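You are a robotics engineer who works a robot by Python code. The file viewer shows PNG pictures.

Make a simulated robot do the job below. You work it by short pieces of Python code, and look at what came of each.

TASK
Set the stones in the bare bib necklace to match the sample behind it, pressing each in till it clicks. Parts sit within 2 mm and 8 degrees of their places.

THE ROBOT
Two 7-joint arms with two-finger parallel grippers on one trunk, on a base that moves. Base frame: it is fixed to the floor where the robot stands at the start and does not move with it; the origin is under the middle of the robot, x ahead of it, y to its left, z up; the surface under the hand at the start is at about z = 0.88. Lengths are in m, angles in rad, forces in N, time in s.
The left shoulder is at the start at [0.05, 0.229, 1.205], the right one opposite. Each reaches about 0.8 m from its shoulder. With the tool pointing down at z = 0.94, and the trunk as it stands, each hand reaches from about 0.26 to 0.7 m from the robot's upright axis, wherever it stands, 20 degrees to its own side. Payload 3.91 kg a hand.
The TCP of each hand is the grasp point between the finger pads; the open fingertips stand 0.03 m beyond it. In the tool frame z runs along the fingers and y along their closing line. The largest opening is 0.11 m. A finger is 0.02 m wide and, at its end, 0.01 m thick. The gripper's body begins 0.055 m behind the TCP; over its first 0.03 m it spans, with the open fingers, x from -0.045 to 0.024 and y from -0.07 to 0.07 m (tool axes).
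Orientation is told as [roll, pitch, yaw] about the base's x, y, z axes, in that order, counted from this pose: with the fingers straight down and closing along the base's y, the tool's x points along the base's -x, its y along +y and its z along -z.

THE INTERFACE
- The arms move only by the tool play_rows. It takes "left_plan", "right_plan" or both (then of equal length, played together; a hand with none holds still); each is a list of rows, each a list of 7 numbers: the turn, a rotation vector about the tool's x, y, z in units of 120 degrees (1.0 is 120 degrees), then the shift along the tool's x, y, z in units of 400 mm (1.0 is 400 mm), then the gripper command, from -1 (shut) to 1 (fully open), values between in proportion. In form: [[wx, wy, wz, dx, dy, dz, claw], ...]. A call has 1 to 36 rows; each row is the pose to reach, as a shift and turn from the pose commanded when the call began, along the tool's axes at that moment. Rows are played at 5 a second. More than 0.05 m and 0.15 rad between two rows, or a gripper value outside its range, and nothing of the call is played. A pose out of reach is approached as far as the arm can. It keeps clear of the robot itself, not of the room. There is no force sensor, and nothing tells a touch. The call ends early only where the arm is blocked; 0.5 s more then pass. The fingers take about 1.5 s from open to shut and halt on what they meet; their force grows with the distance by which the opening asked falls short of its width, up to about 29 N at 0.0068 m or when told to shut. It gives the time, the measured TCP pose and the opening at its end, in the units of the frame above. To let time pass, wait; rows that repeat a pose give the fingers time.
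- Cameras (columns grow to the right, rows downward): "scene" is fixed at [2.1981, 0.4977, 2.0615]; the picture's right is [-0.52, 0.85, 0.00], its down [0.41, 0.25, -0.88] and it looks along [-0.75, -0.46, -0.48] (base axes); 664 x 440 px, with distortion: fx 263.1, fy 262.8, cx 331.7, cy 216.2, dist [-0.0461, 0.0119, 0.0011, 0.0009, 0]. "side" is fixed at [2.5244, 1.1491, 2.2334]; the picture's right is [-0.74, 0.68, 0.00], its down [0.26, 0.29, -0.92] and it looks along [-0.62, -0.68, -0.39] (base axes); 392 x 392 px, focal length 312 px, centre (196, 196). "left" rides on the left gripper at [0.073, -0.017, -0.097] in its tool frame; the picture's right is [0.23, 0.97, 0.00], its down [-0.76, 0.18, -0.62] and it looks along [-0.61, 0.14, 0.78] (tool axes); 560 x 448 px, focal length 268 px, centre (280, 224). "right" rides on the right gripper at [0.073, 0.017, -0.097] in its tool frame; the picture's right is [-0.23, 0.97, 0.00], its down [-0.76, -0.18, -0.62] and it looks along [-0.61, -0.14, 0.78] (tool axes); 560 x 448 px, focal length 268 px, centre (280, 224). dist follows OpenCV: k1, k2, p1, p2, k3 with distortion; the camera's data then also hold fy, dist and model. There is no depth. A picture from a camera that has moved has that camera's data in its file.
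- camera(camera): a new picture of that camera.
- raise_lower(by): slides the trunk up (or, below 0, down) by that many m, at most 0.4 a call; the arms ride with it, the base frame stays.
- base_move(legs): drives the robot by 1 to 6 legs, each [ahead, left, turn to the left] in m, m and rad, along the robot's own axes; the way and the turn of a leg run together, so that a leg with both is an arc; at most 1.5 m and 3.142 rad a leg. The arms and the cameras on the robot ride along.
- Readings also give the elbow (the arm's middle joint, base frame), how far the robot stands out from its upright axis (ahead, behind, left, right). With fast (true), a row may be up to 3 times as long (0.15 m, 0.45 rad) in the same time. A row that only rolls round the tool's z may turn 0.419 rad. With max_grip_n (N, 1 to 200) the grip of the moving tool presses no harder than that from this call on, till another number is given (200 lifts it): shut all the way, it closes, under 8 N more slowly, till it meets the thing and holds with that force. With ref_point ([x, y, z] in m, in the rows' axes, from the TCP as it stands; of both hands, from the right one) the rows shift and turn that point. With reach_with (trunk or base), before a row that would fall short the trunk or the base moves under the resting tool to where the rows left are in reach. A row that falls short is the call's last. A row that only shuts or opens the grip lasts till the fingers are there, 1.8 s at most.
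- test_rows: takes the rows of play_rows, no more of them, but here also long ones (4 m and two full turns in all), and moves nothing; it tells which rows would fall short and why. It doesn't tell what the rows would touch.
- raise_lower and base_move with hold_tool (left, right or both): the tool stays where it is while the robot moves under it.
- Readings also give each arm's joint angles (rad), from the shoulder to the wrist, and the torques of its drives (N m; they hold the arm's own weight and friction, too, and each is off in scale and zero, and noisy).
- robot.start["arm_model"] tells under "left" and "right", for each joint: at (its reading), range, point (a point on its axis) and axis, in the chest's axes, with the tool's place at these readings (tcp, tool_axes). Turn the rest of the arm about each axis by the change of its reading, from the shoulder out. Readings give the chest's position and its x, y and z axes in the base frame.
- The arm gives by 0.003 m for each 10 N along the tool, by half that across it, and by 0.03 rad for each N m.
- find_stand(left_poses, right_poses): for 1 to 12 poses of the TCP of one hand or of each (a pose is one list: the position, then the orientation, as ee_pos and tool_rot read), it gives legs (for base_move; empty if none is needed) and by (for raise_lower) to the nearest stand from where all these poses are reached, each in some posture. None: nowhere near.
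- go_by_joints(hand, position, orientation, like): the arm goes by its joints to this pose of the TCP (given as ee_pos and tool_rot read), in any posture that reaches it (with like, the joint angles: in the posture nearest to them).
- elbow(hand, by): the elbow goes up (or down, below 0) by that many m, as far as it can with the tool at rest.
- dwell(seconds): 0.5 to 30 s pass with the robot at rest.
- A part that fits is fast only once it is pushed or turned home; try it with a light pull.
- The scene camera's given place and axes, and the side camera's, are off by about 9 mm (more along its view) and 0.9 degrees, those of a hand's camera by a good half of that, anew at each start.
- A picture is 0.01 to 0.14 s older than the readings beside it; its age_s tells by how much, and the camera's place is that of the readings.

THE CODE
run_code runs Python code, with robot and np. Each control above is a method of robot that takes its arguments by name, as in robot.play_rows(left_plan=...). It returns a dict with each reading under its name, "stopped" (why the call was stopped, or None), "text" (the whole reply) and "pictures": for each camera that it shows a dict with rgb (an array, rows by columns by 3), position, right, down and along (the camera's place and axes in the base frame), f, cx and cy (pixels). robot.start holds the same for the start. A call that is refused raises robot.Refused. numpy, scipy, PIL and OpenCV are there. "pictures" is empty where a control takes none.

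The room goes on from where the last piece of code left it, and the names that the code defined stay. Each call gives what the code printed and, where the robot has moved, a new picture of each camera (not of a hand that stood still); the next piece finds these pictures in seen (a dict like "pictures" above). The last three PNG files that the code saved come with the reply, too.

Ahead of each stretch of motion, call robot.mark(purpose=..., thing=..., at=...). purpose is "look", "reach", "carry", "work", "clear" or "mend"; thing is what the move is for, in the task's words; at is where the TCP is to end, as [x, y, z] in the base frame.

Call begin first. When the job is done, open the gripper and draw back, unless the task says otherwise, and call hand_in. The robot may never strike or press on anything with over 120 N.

Request:
begin()

```text
The code runs in /workdir/runs/start0.
t: 0.0
left_ee_pos: [0.4261, 0.1382, 1.1544]
left_tool_rot: [0.0, -0.001, 0.0]
left_grip_width: 0.1101
left_joint angles: [2.063, 0.648, -1.745, 1.803, -1.162, 1.609, -2.012]
left_joint torques: [12.69, -1.4, 5.88, -3.18, 0.04, 0.04, -0.01]
left_elbow: [0.2827, 0.3995, 1.3236]
right_ee_pos: [0.3911, -0.271, 1.1435]
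right_tool_rot: [0.001, 0.0, 0.001]
right_grip_width: 0.11
right_joint angles: [-0.419, 2.337, 0.541, 1.983, -0.93, 1.306, -2.449]
right_joint torques: [8.56, 4.03, 6.18, -4.97, -0.08, 0.06, -0.04]
right_elbow: [0.1549, -0.4456, 1.3995]
trunk travel left (down, up): [-0.425, 0.078]
robot x, y, heading: [-0.0, 0.0014, 0.002]
stands out: [0.47, 0.295, 0.464, 0.52]
chest position: [0.0003, 0.0009, 1.2045]
chest axes: [[1.0, 0.0, 0.0], [0.0, 1.0, 0.0], [0.0, 0.0, 1.0]]
at 0 s; pictures: scene, right, left, side
```

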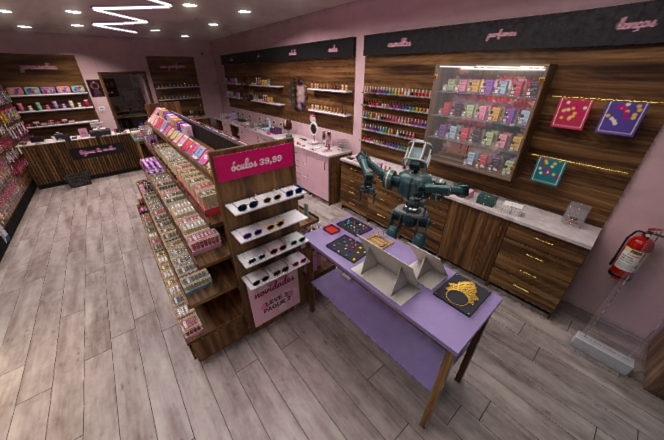

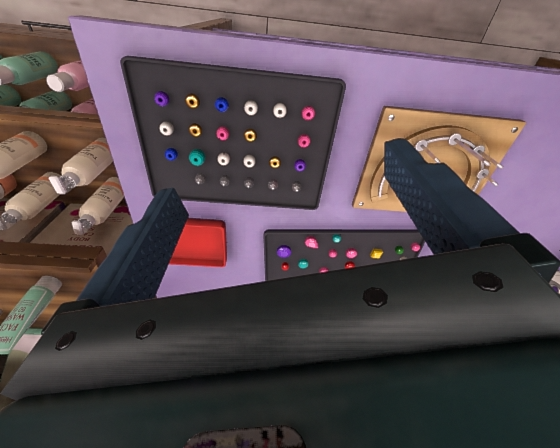

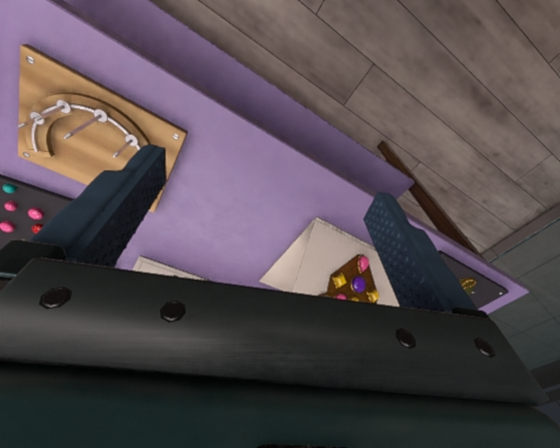

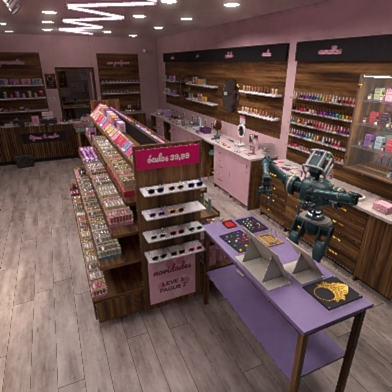

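```python
import numpy as np, cv2, os
from PIL import Image
P=robot.start["pictures"]
for k,v in P.items():
    print(k,{a:(b if a!='rgb' else b.shape) for a,b in v.items()})
print({k:v for k,v in robot.start.items() if k not in('pictures',)})
def save(name,img,box=None,s=3):
    if box is not None:
        x0,y0,x1,y1=box; img=img[y0:y1,x0:x1]
    im=cv2.resize(img,None,fx=s,fy=s,interpolation=cv2.INTER_CUBIC)
    Image.fromarray(im).save(name)
save('a.png',P['scene']['rgb'],(295,195,515,345),6)
save('b.png',P['right']['rgb'],None,2.5)
save('c.png',P['left']['rgb'],None,2.5)
print(os.getcwd())
```

```text
scene {'position': array([2.1981, 0.4977, 2.0615]), 'right': array([-0.5218,  0.8531,  0.    ]), 'down': array([ 0.4129,  0.2526, -0.8751]), 'along': array([-0.7465, -0.4566, -0.484 ]), 'f': 263.1, 'cx': 331.7, 'cy': 216.2, 'fy': 262.8, 'dist': array([-0.0461,  0.0119,  0.0011,  0.0009,  0.    ]), 'model': 'radial', 'age_s': 0.065, 'rgb': (440, 664, 3)}
right {'position': array([ 0.3193, -0.2539,  1.2408]), 'right': array([2.255e-01, 9.742e-01, 4.000e-04]), 'down': array([ 0.7619, -0.1766,  0.6232]), 'along': array([ 0.6072, -0.1402, -0.7821]), 'f': 267.7, 'cx': 280.0, 'cy': 224.0, 'age_s': 0.032, 'rgb': (448, 560, 3)}
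left {'position': array([0.353 , 0.1204, 1.2508]), 'right': array([-2.286e-01,  9.736e-01,  4.000e-04]), 'down': array([0.7607, 0.1784, 0.6241]), 'along': array([ 0.6075,  0.143 , -0.7813]), 'f': 267.7, 'cx': 280.0, 'cy': 224.0, 'age_s': 0.025, 'rgb': (448, 560, 3)}
side {'position': array([2.5244, 1.1491, 2.2334]), 'right': array([-0.7352,  0.6779,  0.    ]), 'down': array([ 0.2638,  0.286 , -0.9212]), 'along': array([-0.6245, -0.6772, -0.3891]), 'f': 311.9, 'cx': 196.0, 'cy': 196.0, 'age_s': 0.104, 'rgb': (392, 392, 3)}
{'stopped': None, 'text': 't: 0.0\nleft_ee_pos: [0.4261, 0.1382, 1.1544]\nleft_tool_rot: [0.0, -0.001, 0.0]\nleft_grip_width: 0.1101\nleft_joint angles: [2.063, 0.648, -1.745, 1.803, -1.162, 1.609, -2.012]\nleft_joint torques: [12.69, -1.4, 5.88, -3.18, 0.04, 0.04, -0.01]\nleft_elbow: [0.2827, 0.3995, 1.3236]\nright_ee_pos: [0.3911, -0.271, 1.1435]\nright_tool_rot: [0.001, 0.0, 0.001]\nright_grip_width: 0.11\nright_joint angles: [-0.419, 2.337, 0.541, 1.983, -0.93, 1.306, -2.449]\nright_joint torques: [8.56, 4.03, 6.18, -4.97, -0.08, 0.06, -0.04]\nright_elbow: [0.1549, -0.4456, 1.3995]\ntrunk travel left (down, up): [-0.425, 0.078]\nrobot x, y, heading: [-0.0, 0.0014, 0.002]\nstands out: [0.47, 0.295, 0.464, 0.52]\nchest position: [0.0003, 0.0009, 1.2045]\nchest axes: [[1.0, 0.0, 0.0], [0.0, 1.0, 0.0], [0.0, 0.0, 1.0]]', 't': 0.0, 'left_ee_pos': [0.4261, 0.1382, 1.1544], 'left_tool_rot': [0.0, -0.001, 0.0], 'left_grip_width': 0.1101, 'left_joint angles': [2.063, 0.648, -1.745, 1.803, -1.162, 1.609, -2.012], 'left_joint torques': [12.69, -1.4, 5.88, -3.18, 0.04, 0.04, -0.01], 'left_elbow': [0.2827, 0.3995, 1.3236], 'right_ee_pos': [0.3911, -0.271, 1.1435], 'right_tool_rot': [0.001, 0.0, 0.001], 'right_grip_width': 0.11, 'right_joint angles': [-0.419, 2.337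, 0.541, 1.983, -0.93, 1.306, -2.449], 'right_joint torques': [8.56, 4.03, 6.18, -4.97, -0.08, 0.06, -0.04], 'right_elbow': [0.1549, -0.4456, 1.3995], 'trunk travel left (down, up)': [-0.425, 0.078], 'robot x, y, heading': [-0.0, 0.0014, 0.002], 'stands out': [0.47, 0.295, 0.464, 0.52], 'chest position': [0.0003, 0.0009, 1.2045], 'chest axes': [[1.0, 0.0, 0.0], [0.0, 1.0, 0.0], [0.0, 0.0, 1.0]], 'arm_model': {'left': {'at': [2.06368, 0.64822, -1.74481, 1.8031, -1.16309, 1.60884, -2.01167], 'range': [[-1.15192, 2.96706], [-0.40143, 2.56563], [-2.56563, 2.56563], [0.03491, 2.51327], [-2.86234, 2.86234], [-2.00713, 2.00713], [-3.00197, 3.00197]], 'point': [[0.05, 0.1646, 0.0], [0.05, 0.229, 0.0], [0.1153, 0.2851, 0.0351], [0.2798, 0.4005, 0.1195], [0.3374, 0.3219, 0.1311], [0.4246, 0.1377, 0.139], [0.4247, 0.1377, 0.084]], 'axis': [[0.0, -1.0, 0.0], [-0.4731, 0.0, 0.881], [-0.7023, -0.6037, -0.3772], [0.3739, 0.138, -0.9171], [-0.4278, 0.903, -0.0385], [0.9037, 0.4282, 0.0005], [-0.0006, 0.0001, 1.0]], 'slides': [False, False, False, False, False, False, False], 'tcp': [0.4248, 0.1377, -0.051], 'tool_axes': [[-1.0, -0.0017, -0.0006], [-0.0017, 1.0, -0.0001], [0.0006, -0.0001, -1.0]]}, 'right': {'at': [-0.41836, 2.33647, 0.54105, 1.98287, -0.93009, 1.30551, -2.44922], 'range': [[-1.15192, 2.96706], [-0.40143, 2.56563], [-2.56563, 2.56563], [0.03491, 2.51327], [-2.86234, 2.86234], [-2.00713, 2.00713], [-3.00197, 3.00197]], 'point': [[0.05, -0.1646, 0.0], [0.05, -0.229, 0.0], [0.0762, -0.296, 0.0589], [0.156, -0.4453, 0.1961], [0.24, -0.3966, 0.1825], [0.3916, -0.271, 0.1291], [0.3916, -0.2709, 0.0741]], 'axis': [[0.0, -1.0, 0.0], [-0.9137, 0.0, 0.4063], [0.2816, -0.7209, 0.6332], [-0.2195, 0.5941, 0.7739], [0.7432, 0.6157, -0.2619], [-0.6379, 0.7701, 0.0004], [0.0001, 0.0005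, -1.0]], 'slides': [False, False, False, False, False, False, False], 'tcp': [0.3916, -0.2709, -0.0609], 'tool_axes': [[-1.0, 0.0005, -0.0001], [0.0005, 1.0, 0.0005], [0.0001, 0.0005, -1.0]]}}}
/workdir/runs/start0
at 0 s; pictures: a.png, b.png, c.png
```

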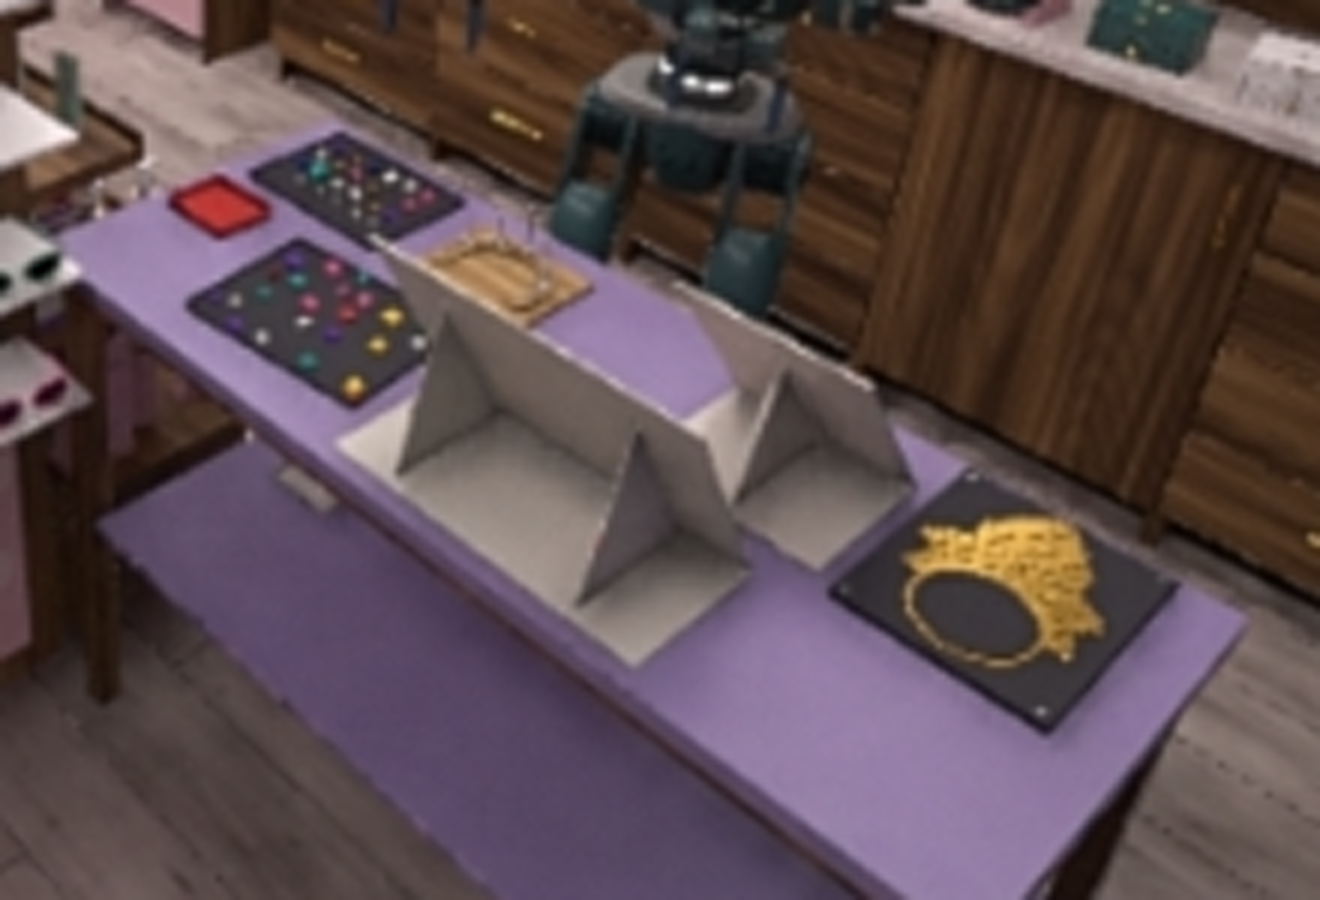

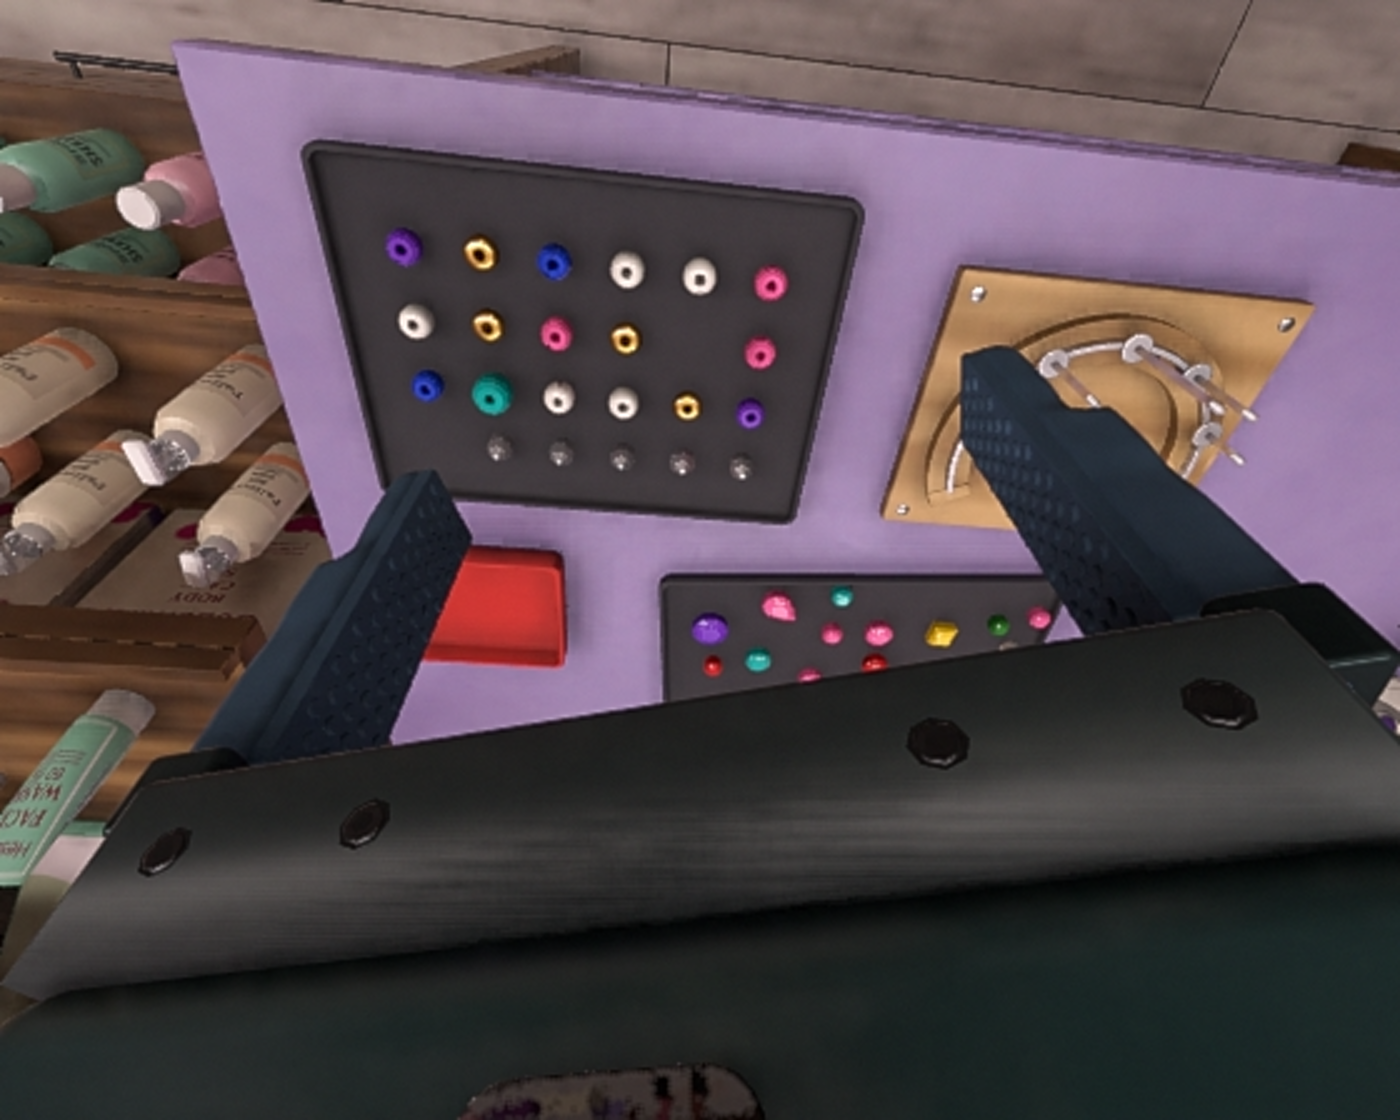

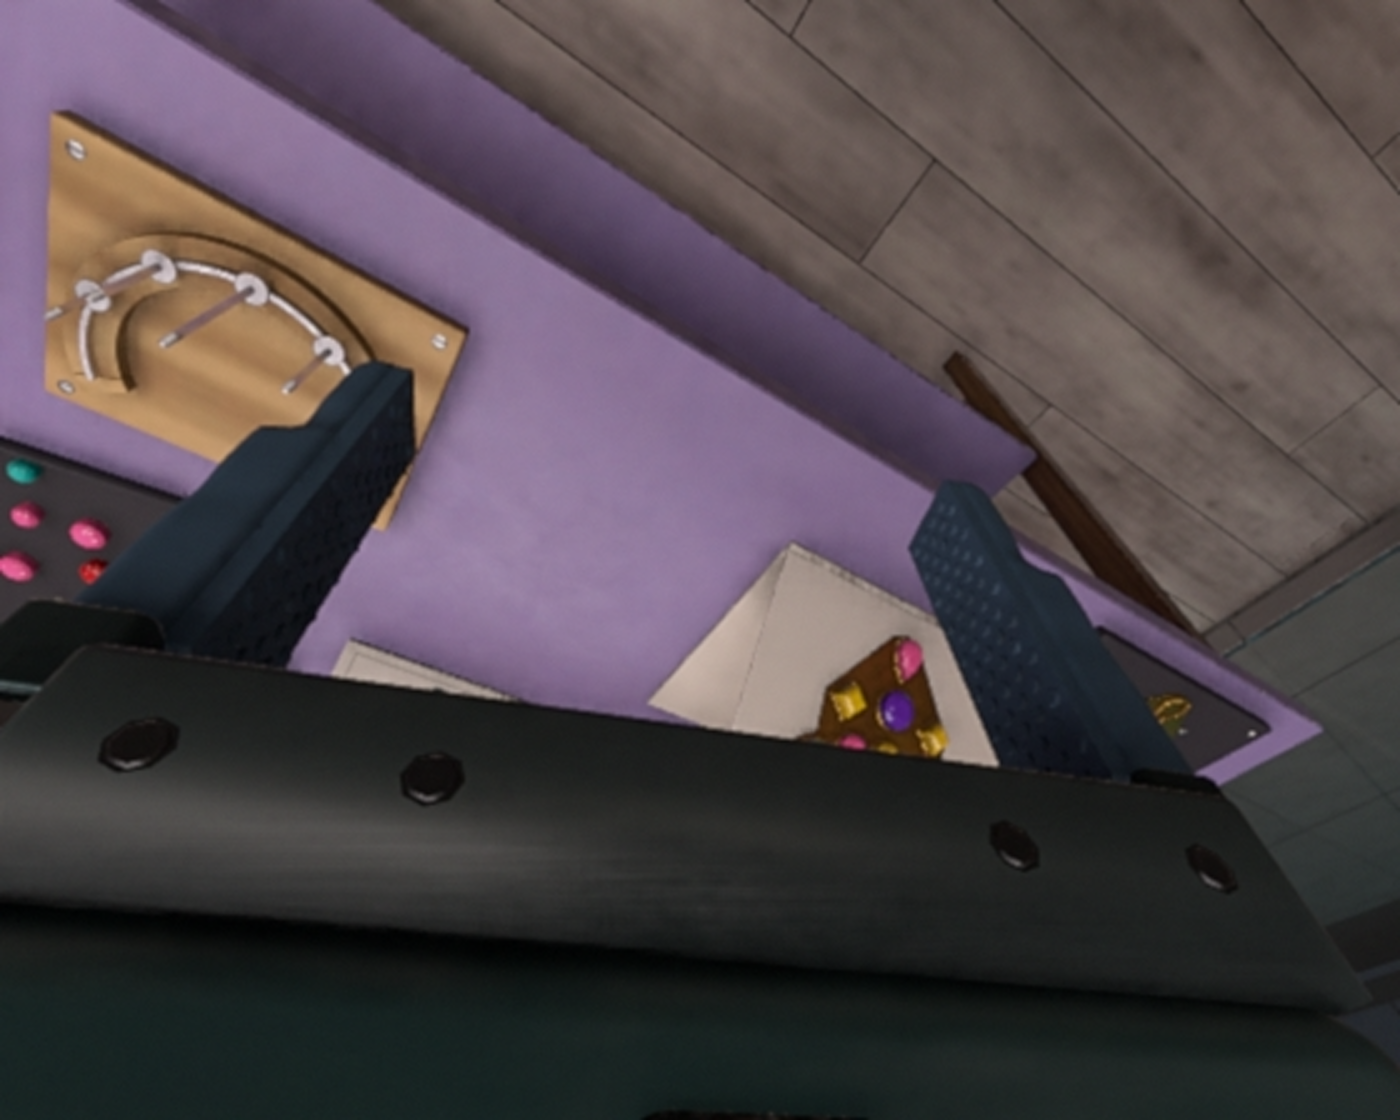

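```python
def proj(c,X):
    X=np.asarray(X,float); d=X-c['position']
    x=d@c['right']; y=d@c['down']; z=d@c['along']
    a=x/z; b=y/z
    if 'dist' in c:
        k1,k2,p1,p2,k3=c['dist']; r2=a*a+b*b
        s=1+k1*r2+k2*r2**2+k3*r2**3
        a,b=a*s+2*p1*a*b+p2*(r2+2*a*a), b*s+p1*(r2+2*b*b)+2*p2*a*b
    return np.stack([c['cx']+c['f']*a,c['cy']+c.get('fy',c['f'])*b],-1)
def ray(c,u,v):
    if 'dist' in c:
        K=np.array([[c['f'],0,c['cx']],[0,c['fy'],c['cy']],[0,0,1]])
        a,b=cv2.undistortPoints(np.array([[[u,v]]],float),K,np.array(c['dist']))[0,0]
    else:
        a=(u-c['cx'])/c['f']; b=(v-c['cy'])/c['f']
    d=c['along']+a*c['right']+b*c['down']; return d/np.linalg.norm(d)
def onz(c,u,v,z):
    d=ray(c,u,v); return c['position']+d*(z-c['position'][2])/d[2]
def top(c,xr,yr,z,res=0.001,grid=0.1):
    xs=np.arange(xr[1],xr[0],-res); ys=np.arange(yr[1],yr[0],-res)
    Y,X=np.meshgrid(ys,xs)
    W=np.stack([X,Y,np.full_like(X,z)],-1)
    uv=proj(c,W).astype(np.float32)
    im=cv2.remap(c['rgb'],uv[...,0],uv[...,1],cv2.INTER_CUBIC)
    im[((W-c['position'])@c['along'])<=0]=0
    im=np.ascontiguousarray(im)
    if grid:
        for x in np.arange(np.ceil(xr[0]/grid)*grid,xr[1],grid):
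            r=int(round((xr[1]-x)/res)); cv2.line(im,(0,r),(12,r),(255,255,0),1); cv2.putText(im,'%.2f'%x,(14,r+4),0,0.4,(255,255,0),1)
            for y in np.arange(np.ceil(yr[0]/grid)*grid,yr[1],grid):
                cc=int(round((yr[1]-y)/res)); cv2.drawMarker(im,(cc,r),(0,255,0),cv2.MARKER_CROSS,5,1)
        for y in np.arange(np.ceil(yr[0]/grid)*grid,yr[1],grid):
            cc=int(round((yr[1]-y)/res)); cv2.putText(im,'%.2f'%y,(cc-15,14),0,0.4,(255,255,0),1)
    return im
Image.fromarray(top(P['scene'],(0.15,1.05),(-0.65,0.95),0.88)).save('a.png')
Image.fromarray(top(P['side'],(0.15,1.05),(-0.65,0.95),0.88)).save('b.png')
i1=top(P['left'],(0.15,1.05),(-0.65,0.95),0.88); i2=top(P['right'],(0.15,1.05),(-0.65,0.95),0.88)
i1[:,1000:]=i2[:,1000:]
Image.fromarray(i1).save('c.png')
```

```text
at 0 s; pictures: a.png, b.png, c.png
```

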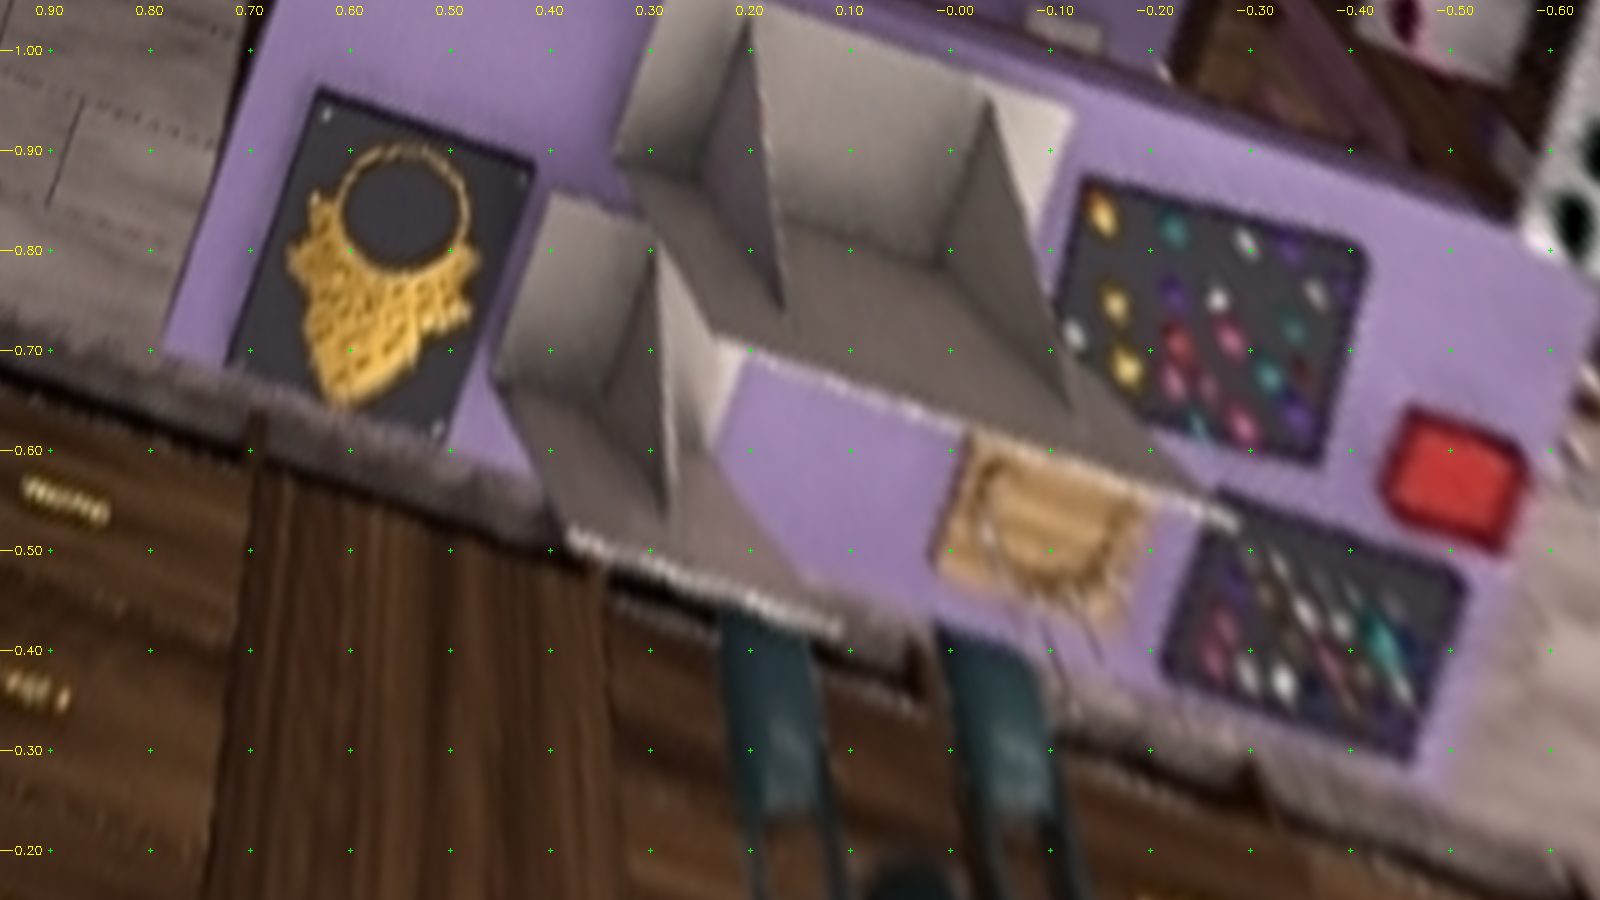

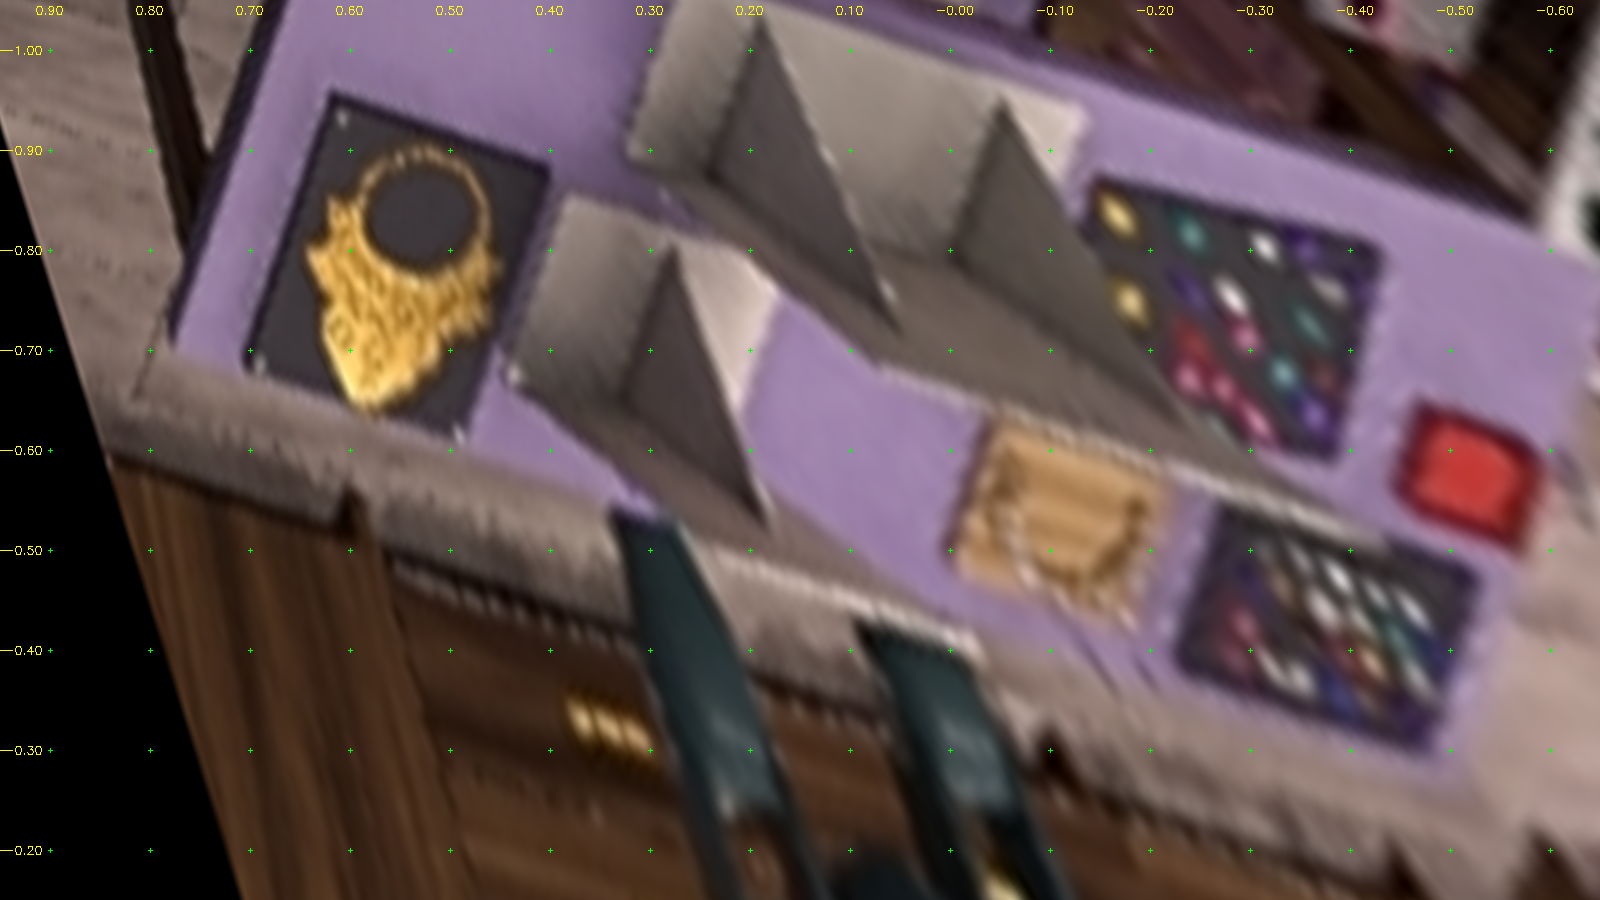

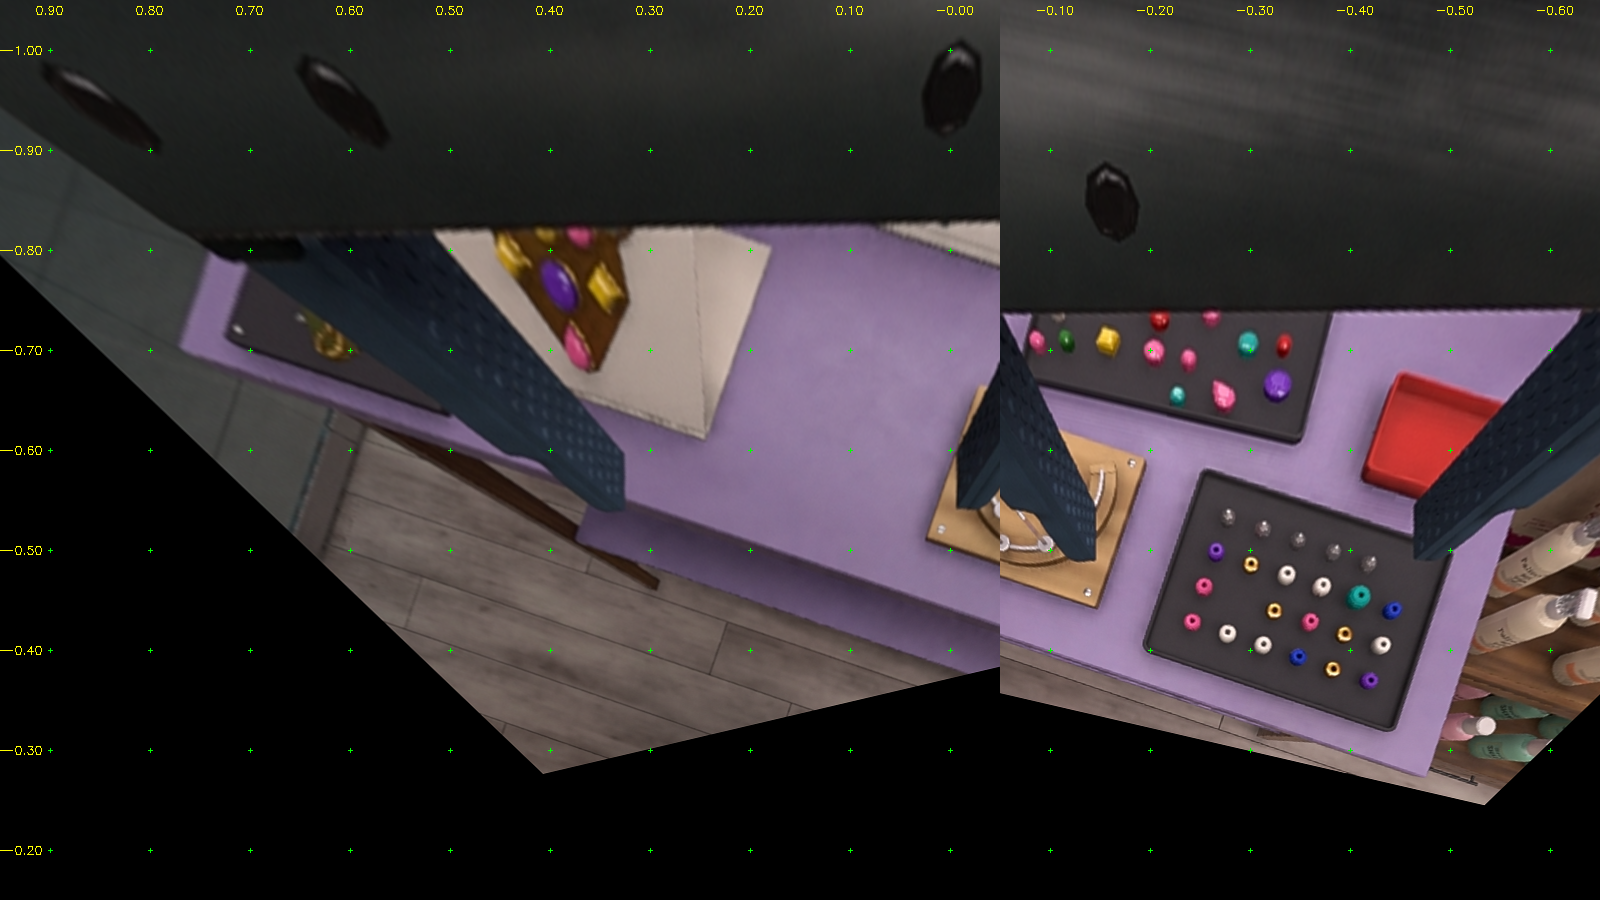

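```python
save('a.png',P['scene']['rgb'],(330,120,520,330),6)
save('b.png',P['side']['rgb'],(200,130,392,392),5)
yaw=-0.33
for nm,l,r in [('neck L',[[0.72,0.58,0.92,0,0,yaw]],None),('tray R',None,[[0.75,-0.23,0.92,0,0,yaw]]),('both L',[[0.72,0.58,0.92,0,0,yaw],[0.72,-0.2,0.92,0,0,yaw]],None),('both R',None,[[0.72,0.58,0.92,0,0,yaw],[0.72,-0.2,0.92,0,0,yaw]]),('L,R',[[0.72,0.58,0.92,0,0,yaw]],[[0.75,-0.23,0.92,0,0,yaw]]),('far',[[0.95,0.1,0.92,0,0,yaw]],None)]:
    kw={}
    if l: kw['left_poses']=l
    if r: kw['right_poses']=r
    try:
        o=robot.find_stand(**kw); print(nm,o['text'])
    except Exception as e: print(nm,'ERR',e)
```

```text
neck L legs: [[0.225, 0.3, 0.0]]
by: 0.0
tray R legs: [[0.15, 0.075, 0.0], [0.0, 0.0, 0.524]]
by: 0.0
both L legs: [[0.15, 0.075, 0.0], [0.0, 0.0, -1.047]]
by: -0.1
both R legs: [[0.225, 0.3, 0.0], [0.0, 0.0, 1.047]]
by: -0.1
L,R legs: [[0.225, 0.3, 0.0], [0.0, 0.0, 0.262]]
by: -0.1
far legs: [[0.225, 0.3, 0.0], [0.0, 0.0, -1.571]]
by: -0.1
at 0 s; pictures: scene, side, a.png, b.png
```

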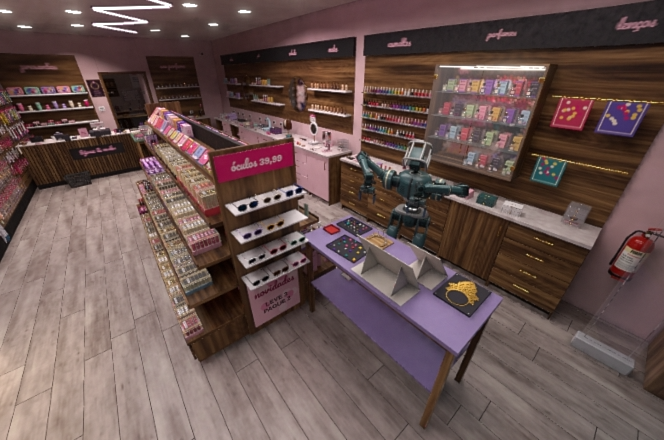

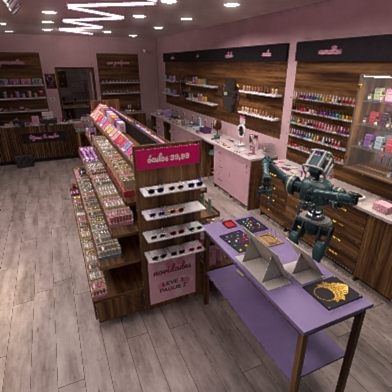

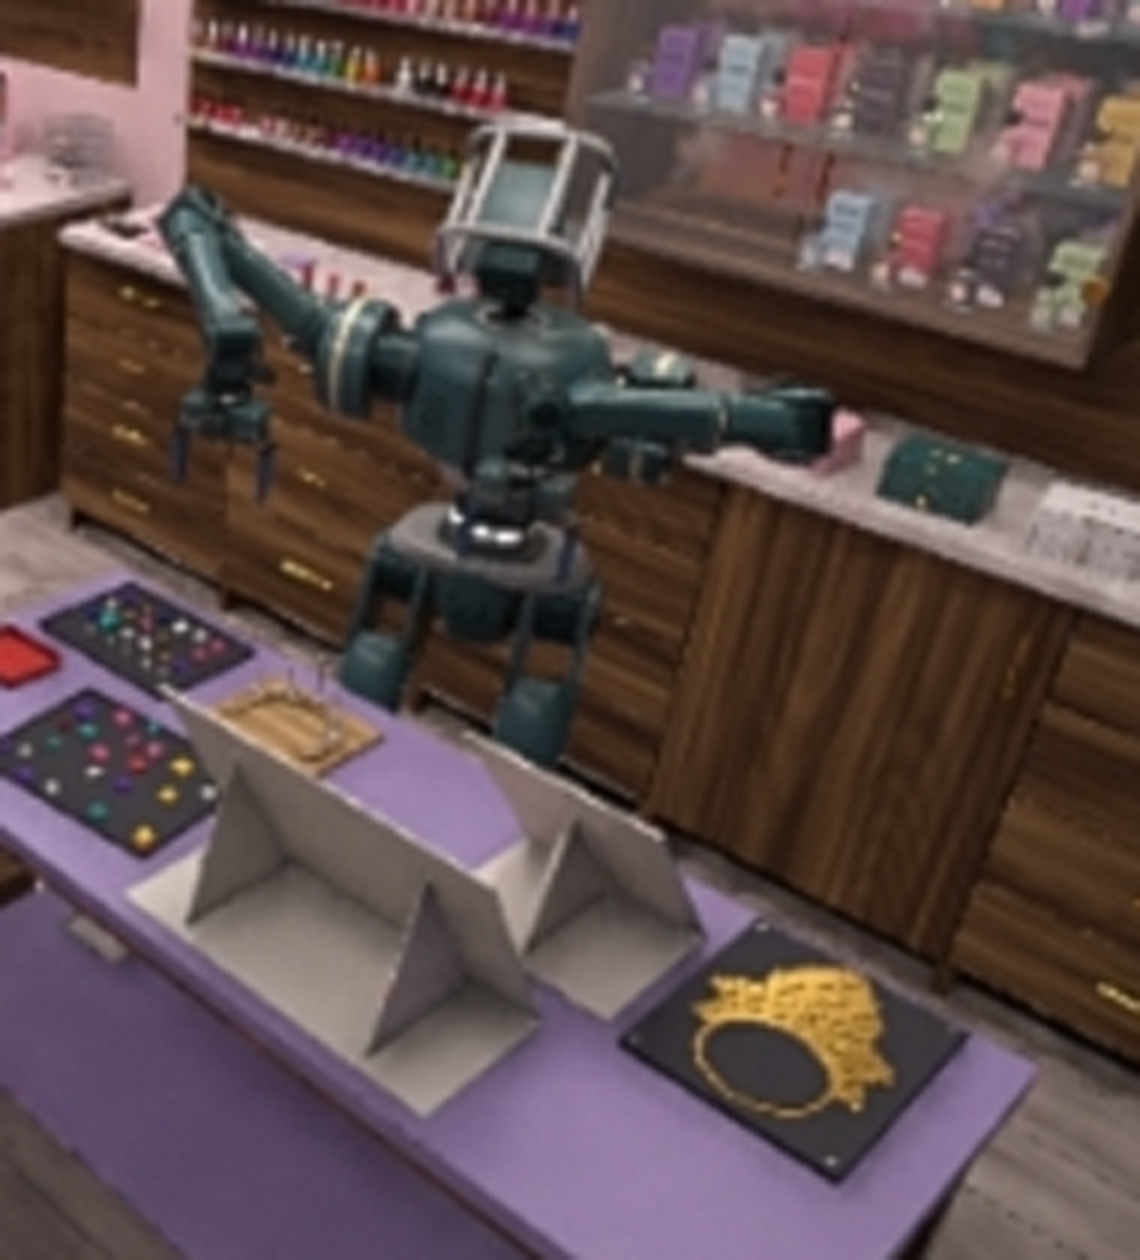

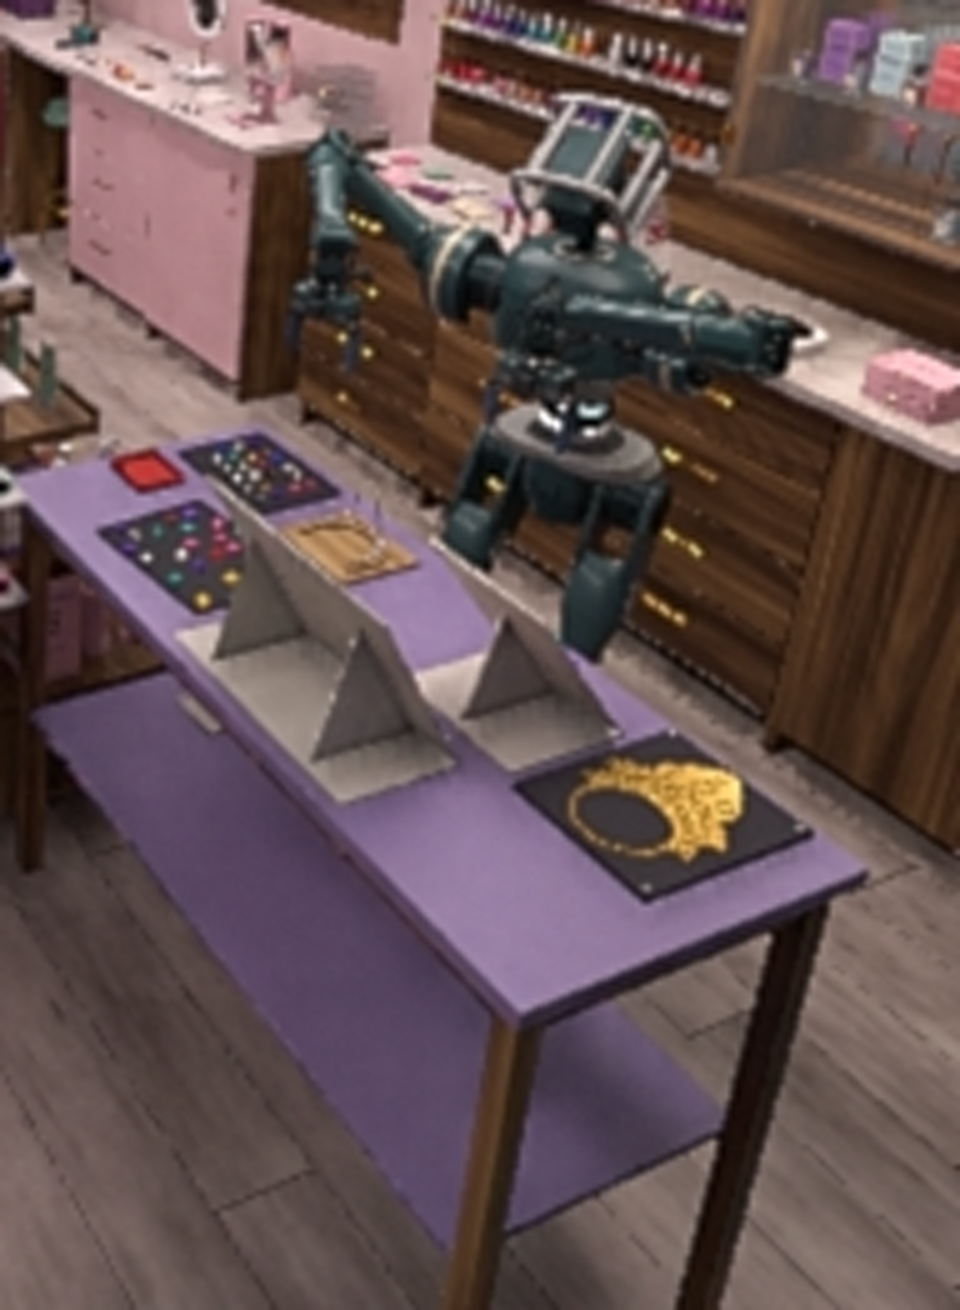

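```python
from scipy.spatial.transform import Rotation as Rot, Slerp
R0=np.diag([-1.,1,-1])
def Rm(rpy): return Rot.from_euler('xyz',rpy).as_matrix()@R0
def rpy(R): return Rot.from_matrix(R@R0).as_euler('xyz')
ST={'last':robot.start}
def pose(h,o=None):
    o=o or ST['last']; return np.array(o[h+'_ee_pos'],float),Rm(o[h+'_tool_rot'])
GR={'left':1.0,'right':1.0}
def g_of(w): return float(np.clip(2*w/0.11-1,-1,1))
def rows_of(h,poses,start=None):
    p0,Rs=start if start is not None else pose(h)
    out=[]
    for p,R,g in poses:
        w=Rot.from_matrix(Rs.T@R).as_rotvec()/np.radians(120); d=Rs.T@(np.asarray(p)-p0)/0.4
        out.append([float(x) for x in (*w,*d,g)])
    return out
def ease(n):
    t=np.arange(1,n+1)/n; return 0.5*t+0.5*(0.5-0.5*np.cos(np.pi*t))
def line(p0,Ra,g0,p1,Rb,g1,n=None,vs=0.035,vr=0.1):
    ang=Rot.from_matrix(Ra.T@Rb).magnitude()
    if n is None: n=int(max(2,np.ceil(np.linalg.norm(np.array(p1)-p0)/vs),np.ceil(ang/vr)))
    sl=Slerp([0,1],Rot.from_matrix([Ra,Rb]))
    return [(p0+(np.array(p1)-p0)*s,sl(min(s,1)).as_matrix(),g0+(g1-g0)*s) for s in ease(n)]
# camera in tool frame (given)
CAM={}
for h in('left','right'):
    p,R=pose(h,robot.start); c=P[h]
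    CAM[h]=(R.T@(c['position']-p),R.T@np.stack([c['right'],c['down'],c['along']],1))
    print(h,CAM[h][0].round(4),'\n',CAM[h][1].round(4))
def camat(h,p,R,rgb=None):
    t,Q=CAM[h]; M=R@Q
    return dict(position=p+R@t,right=M[:,0],down=M[:,1],along=M[:,2],f=267.7,cx=280.,cy=224.,rgb=rgb)
OUT={'tray':[(0.61,-0.35,.885),(0.675,-0.07,.885),(0.89,-0.12,.885),(0.825,-0.40,.885)],
 'small':[(0.615,0.245,.88),(0.69,0.465,.88),(0.84,0.41,1.11),(0.775,0.19,1.11)],
 'big':[(0.77,-0.07,.88),(0.905,0.345,.88),(1.05,0.29,1.11),(0.91,-0.12,1.11)],
 'mat':[(0.635,0.5,.89),(0.71,0.72,.89),(0.975,0.63,.89),(0.9,0.41,.89)]}
def preview(h,p,R):
    c=camat(h,np.array(p),R); im=(P[h]['rgb']*0.6).astype(np.uint8).copy()
    for k,v in OUT.items():
        v=np.array(v); pts=np.concatenate([np.linspace(v[i],v[(i+1)%4],20) for i in range(4)])
        ok=(pts-c['position'])@c['along']>0.03
        for q in proj(c,pts[ok]): cv2.circle(im,tuple(int(x) for x in np.clip(q,-999,9999)),2,{'tray':(255,0,0),'small':(0,255,0),'big':(0,255,255),'mat':(255,255,0)}[k],-1)
    return im
a=np.hstack([preview('left',(0.52,0.26,1.17),Rm([0,-0.65,-0.3])),preview('right',(0.66,-0.21,1.08),Rm([0,-0.33,-0.05]))])
b=np.hstack([preview('left',(0.6,0.36,1.11),Rm([0,-0.6,-0.45])),preview('right',(0.68,-0.22,1.06),Rm([0,-0.25,-0.1]))])
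Image.fromarray(np.vstack([a,b])).save('a.png')
for p,r in [((0.66,-0.21,1.08),[0,-0.33,-0.05]),((0.68,-0.22,1.06),[0,-0.25,-0.1])]:
    print(robot.test_rows(right_plan=rows_of('right',line(*pose('right'),1,p,Rm(r),1)))['text'])
for p,r in [((0.52,0.26,1.17),[0,-0.65,-0.3]),((0.6,0.36,1.11),[0,-0.6,-0.45])]:
    print(robot.test_rows(left_plan=rows_of('left',line(*pose('left'),1,p,Rm(r),1)))['text'])
```

```text
left [ 0.073  -0.0178 -0.0965] 
 [[ 2.286e-01 -7.613e-01 -6.067e-01]
 [ 9.736e-01  1.784e-01  1.430e-01]
 [-6.000e-04 -6.233e-01  7.819e-01]]
right [ 0.0718  0.0173 -0.0973] 
 [[-2.265e-01 -7.617e-01 -6.071e-01]
 [ 9.740e-01 -1.767e-01 -1.416e-01]
 [ 6.000e-04 -6.234e-01  7.820e-01]]
right hand would fall short: row 7, 8, 9 (row 7: joint 1, 2 at its end (1 is at the shoulder); short by 0.014 m and 0.017 rad; another posture of the arm reaches the last pose; with reach_with the robot looks for a place from which the rows are in reach)
right hand would fall short: row 7, 8, 9 (row 7: joint 1, 2 at its end (1 is at the shoulder); short by 0.04 m and 0.035 rad; another posture of the arm reaches the last pose; with reach_with the robot looks for a place from which the rows are in reach)
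every row is in reach
left hand would fall short: row 8, 9 (row 8: joint 7 at its end (1 is at the shoulder); short by 0.022 m and 0.052 rad; another posture of the arm reaches the last pose; with reach_with the robot looks for a place from which the rows are in reach)
at 0 s; pictures: scene, side, a.png
```

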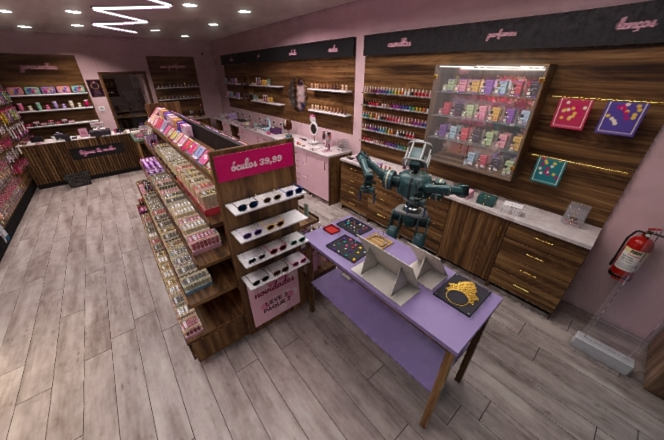

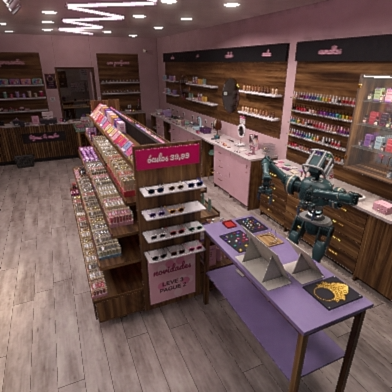

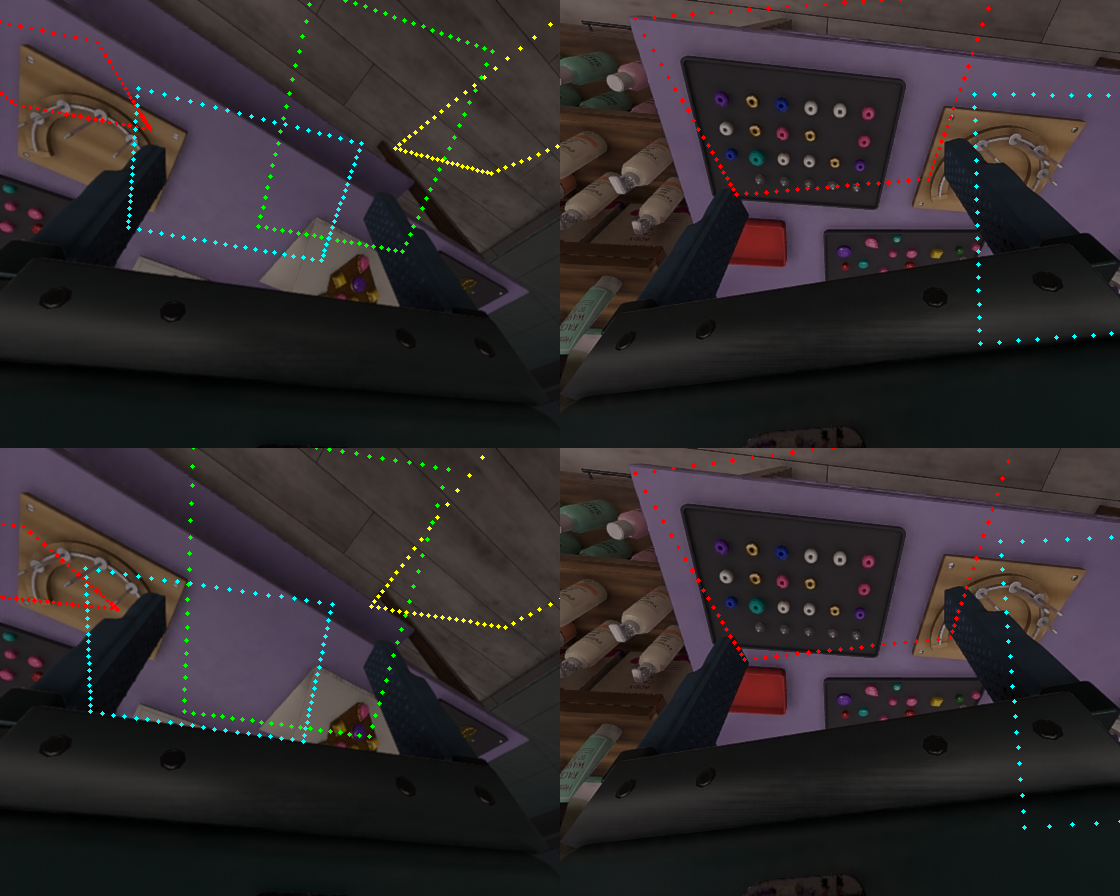

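```python
pl,rl=(0.53,0.27,1.16),[0,-0.55,-0.27]
pr,rr=(0.62,-0.21,1.07),[0,-0.33,-0.08]
a=np.hstack([preview('left',pl,Rm(rl)),preview('right',pr,Rm(rr))])
Image.fromarray(a).save('a.png')
print(robot.test_rows(right_plan=rows_of('right',line(*pose('right'),1,pr,Rm(rr),1,n=8)),left_plan=rows_of('left',line(*pose('left'),1,pl,Rm(rl),1,n=8)))['text'])
```

```text
right hand would fall short: row 8 (row 8: joint 1, 2 at its end (1 is at the shoulder); short by 0.023 m and 0.017 rad; another posture of the arm reaches the last pose; with reach_with the robot looks for a place from which the rows are in reach)
at 0 s; pictures: scene, side, a.png
```

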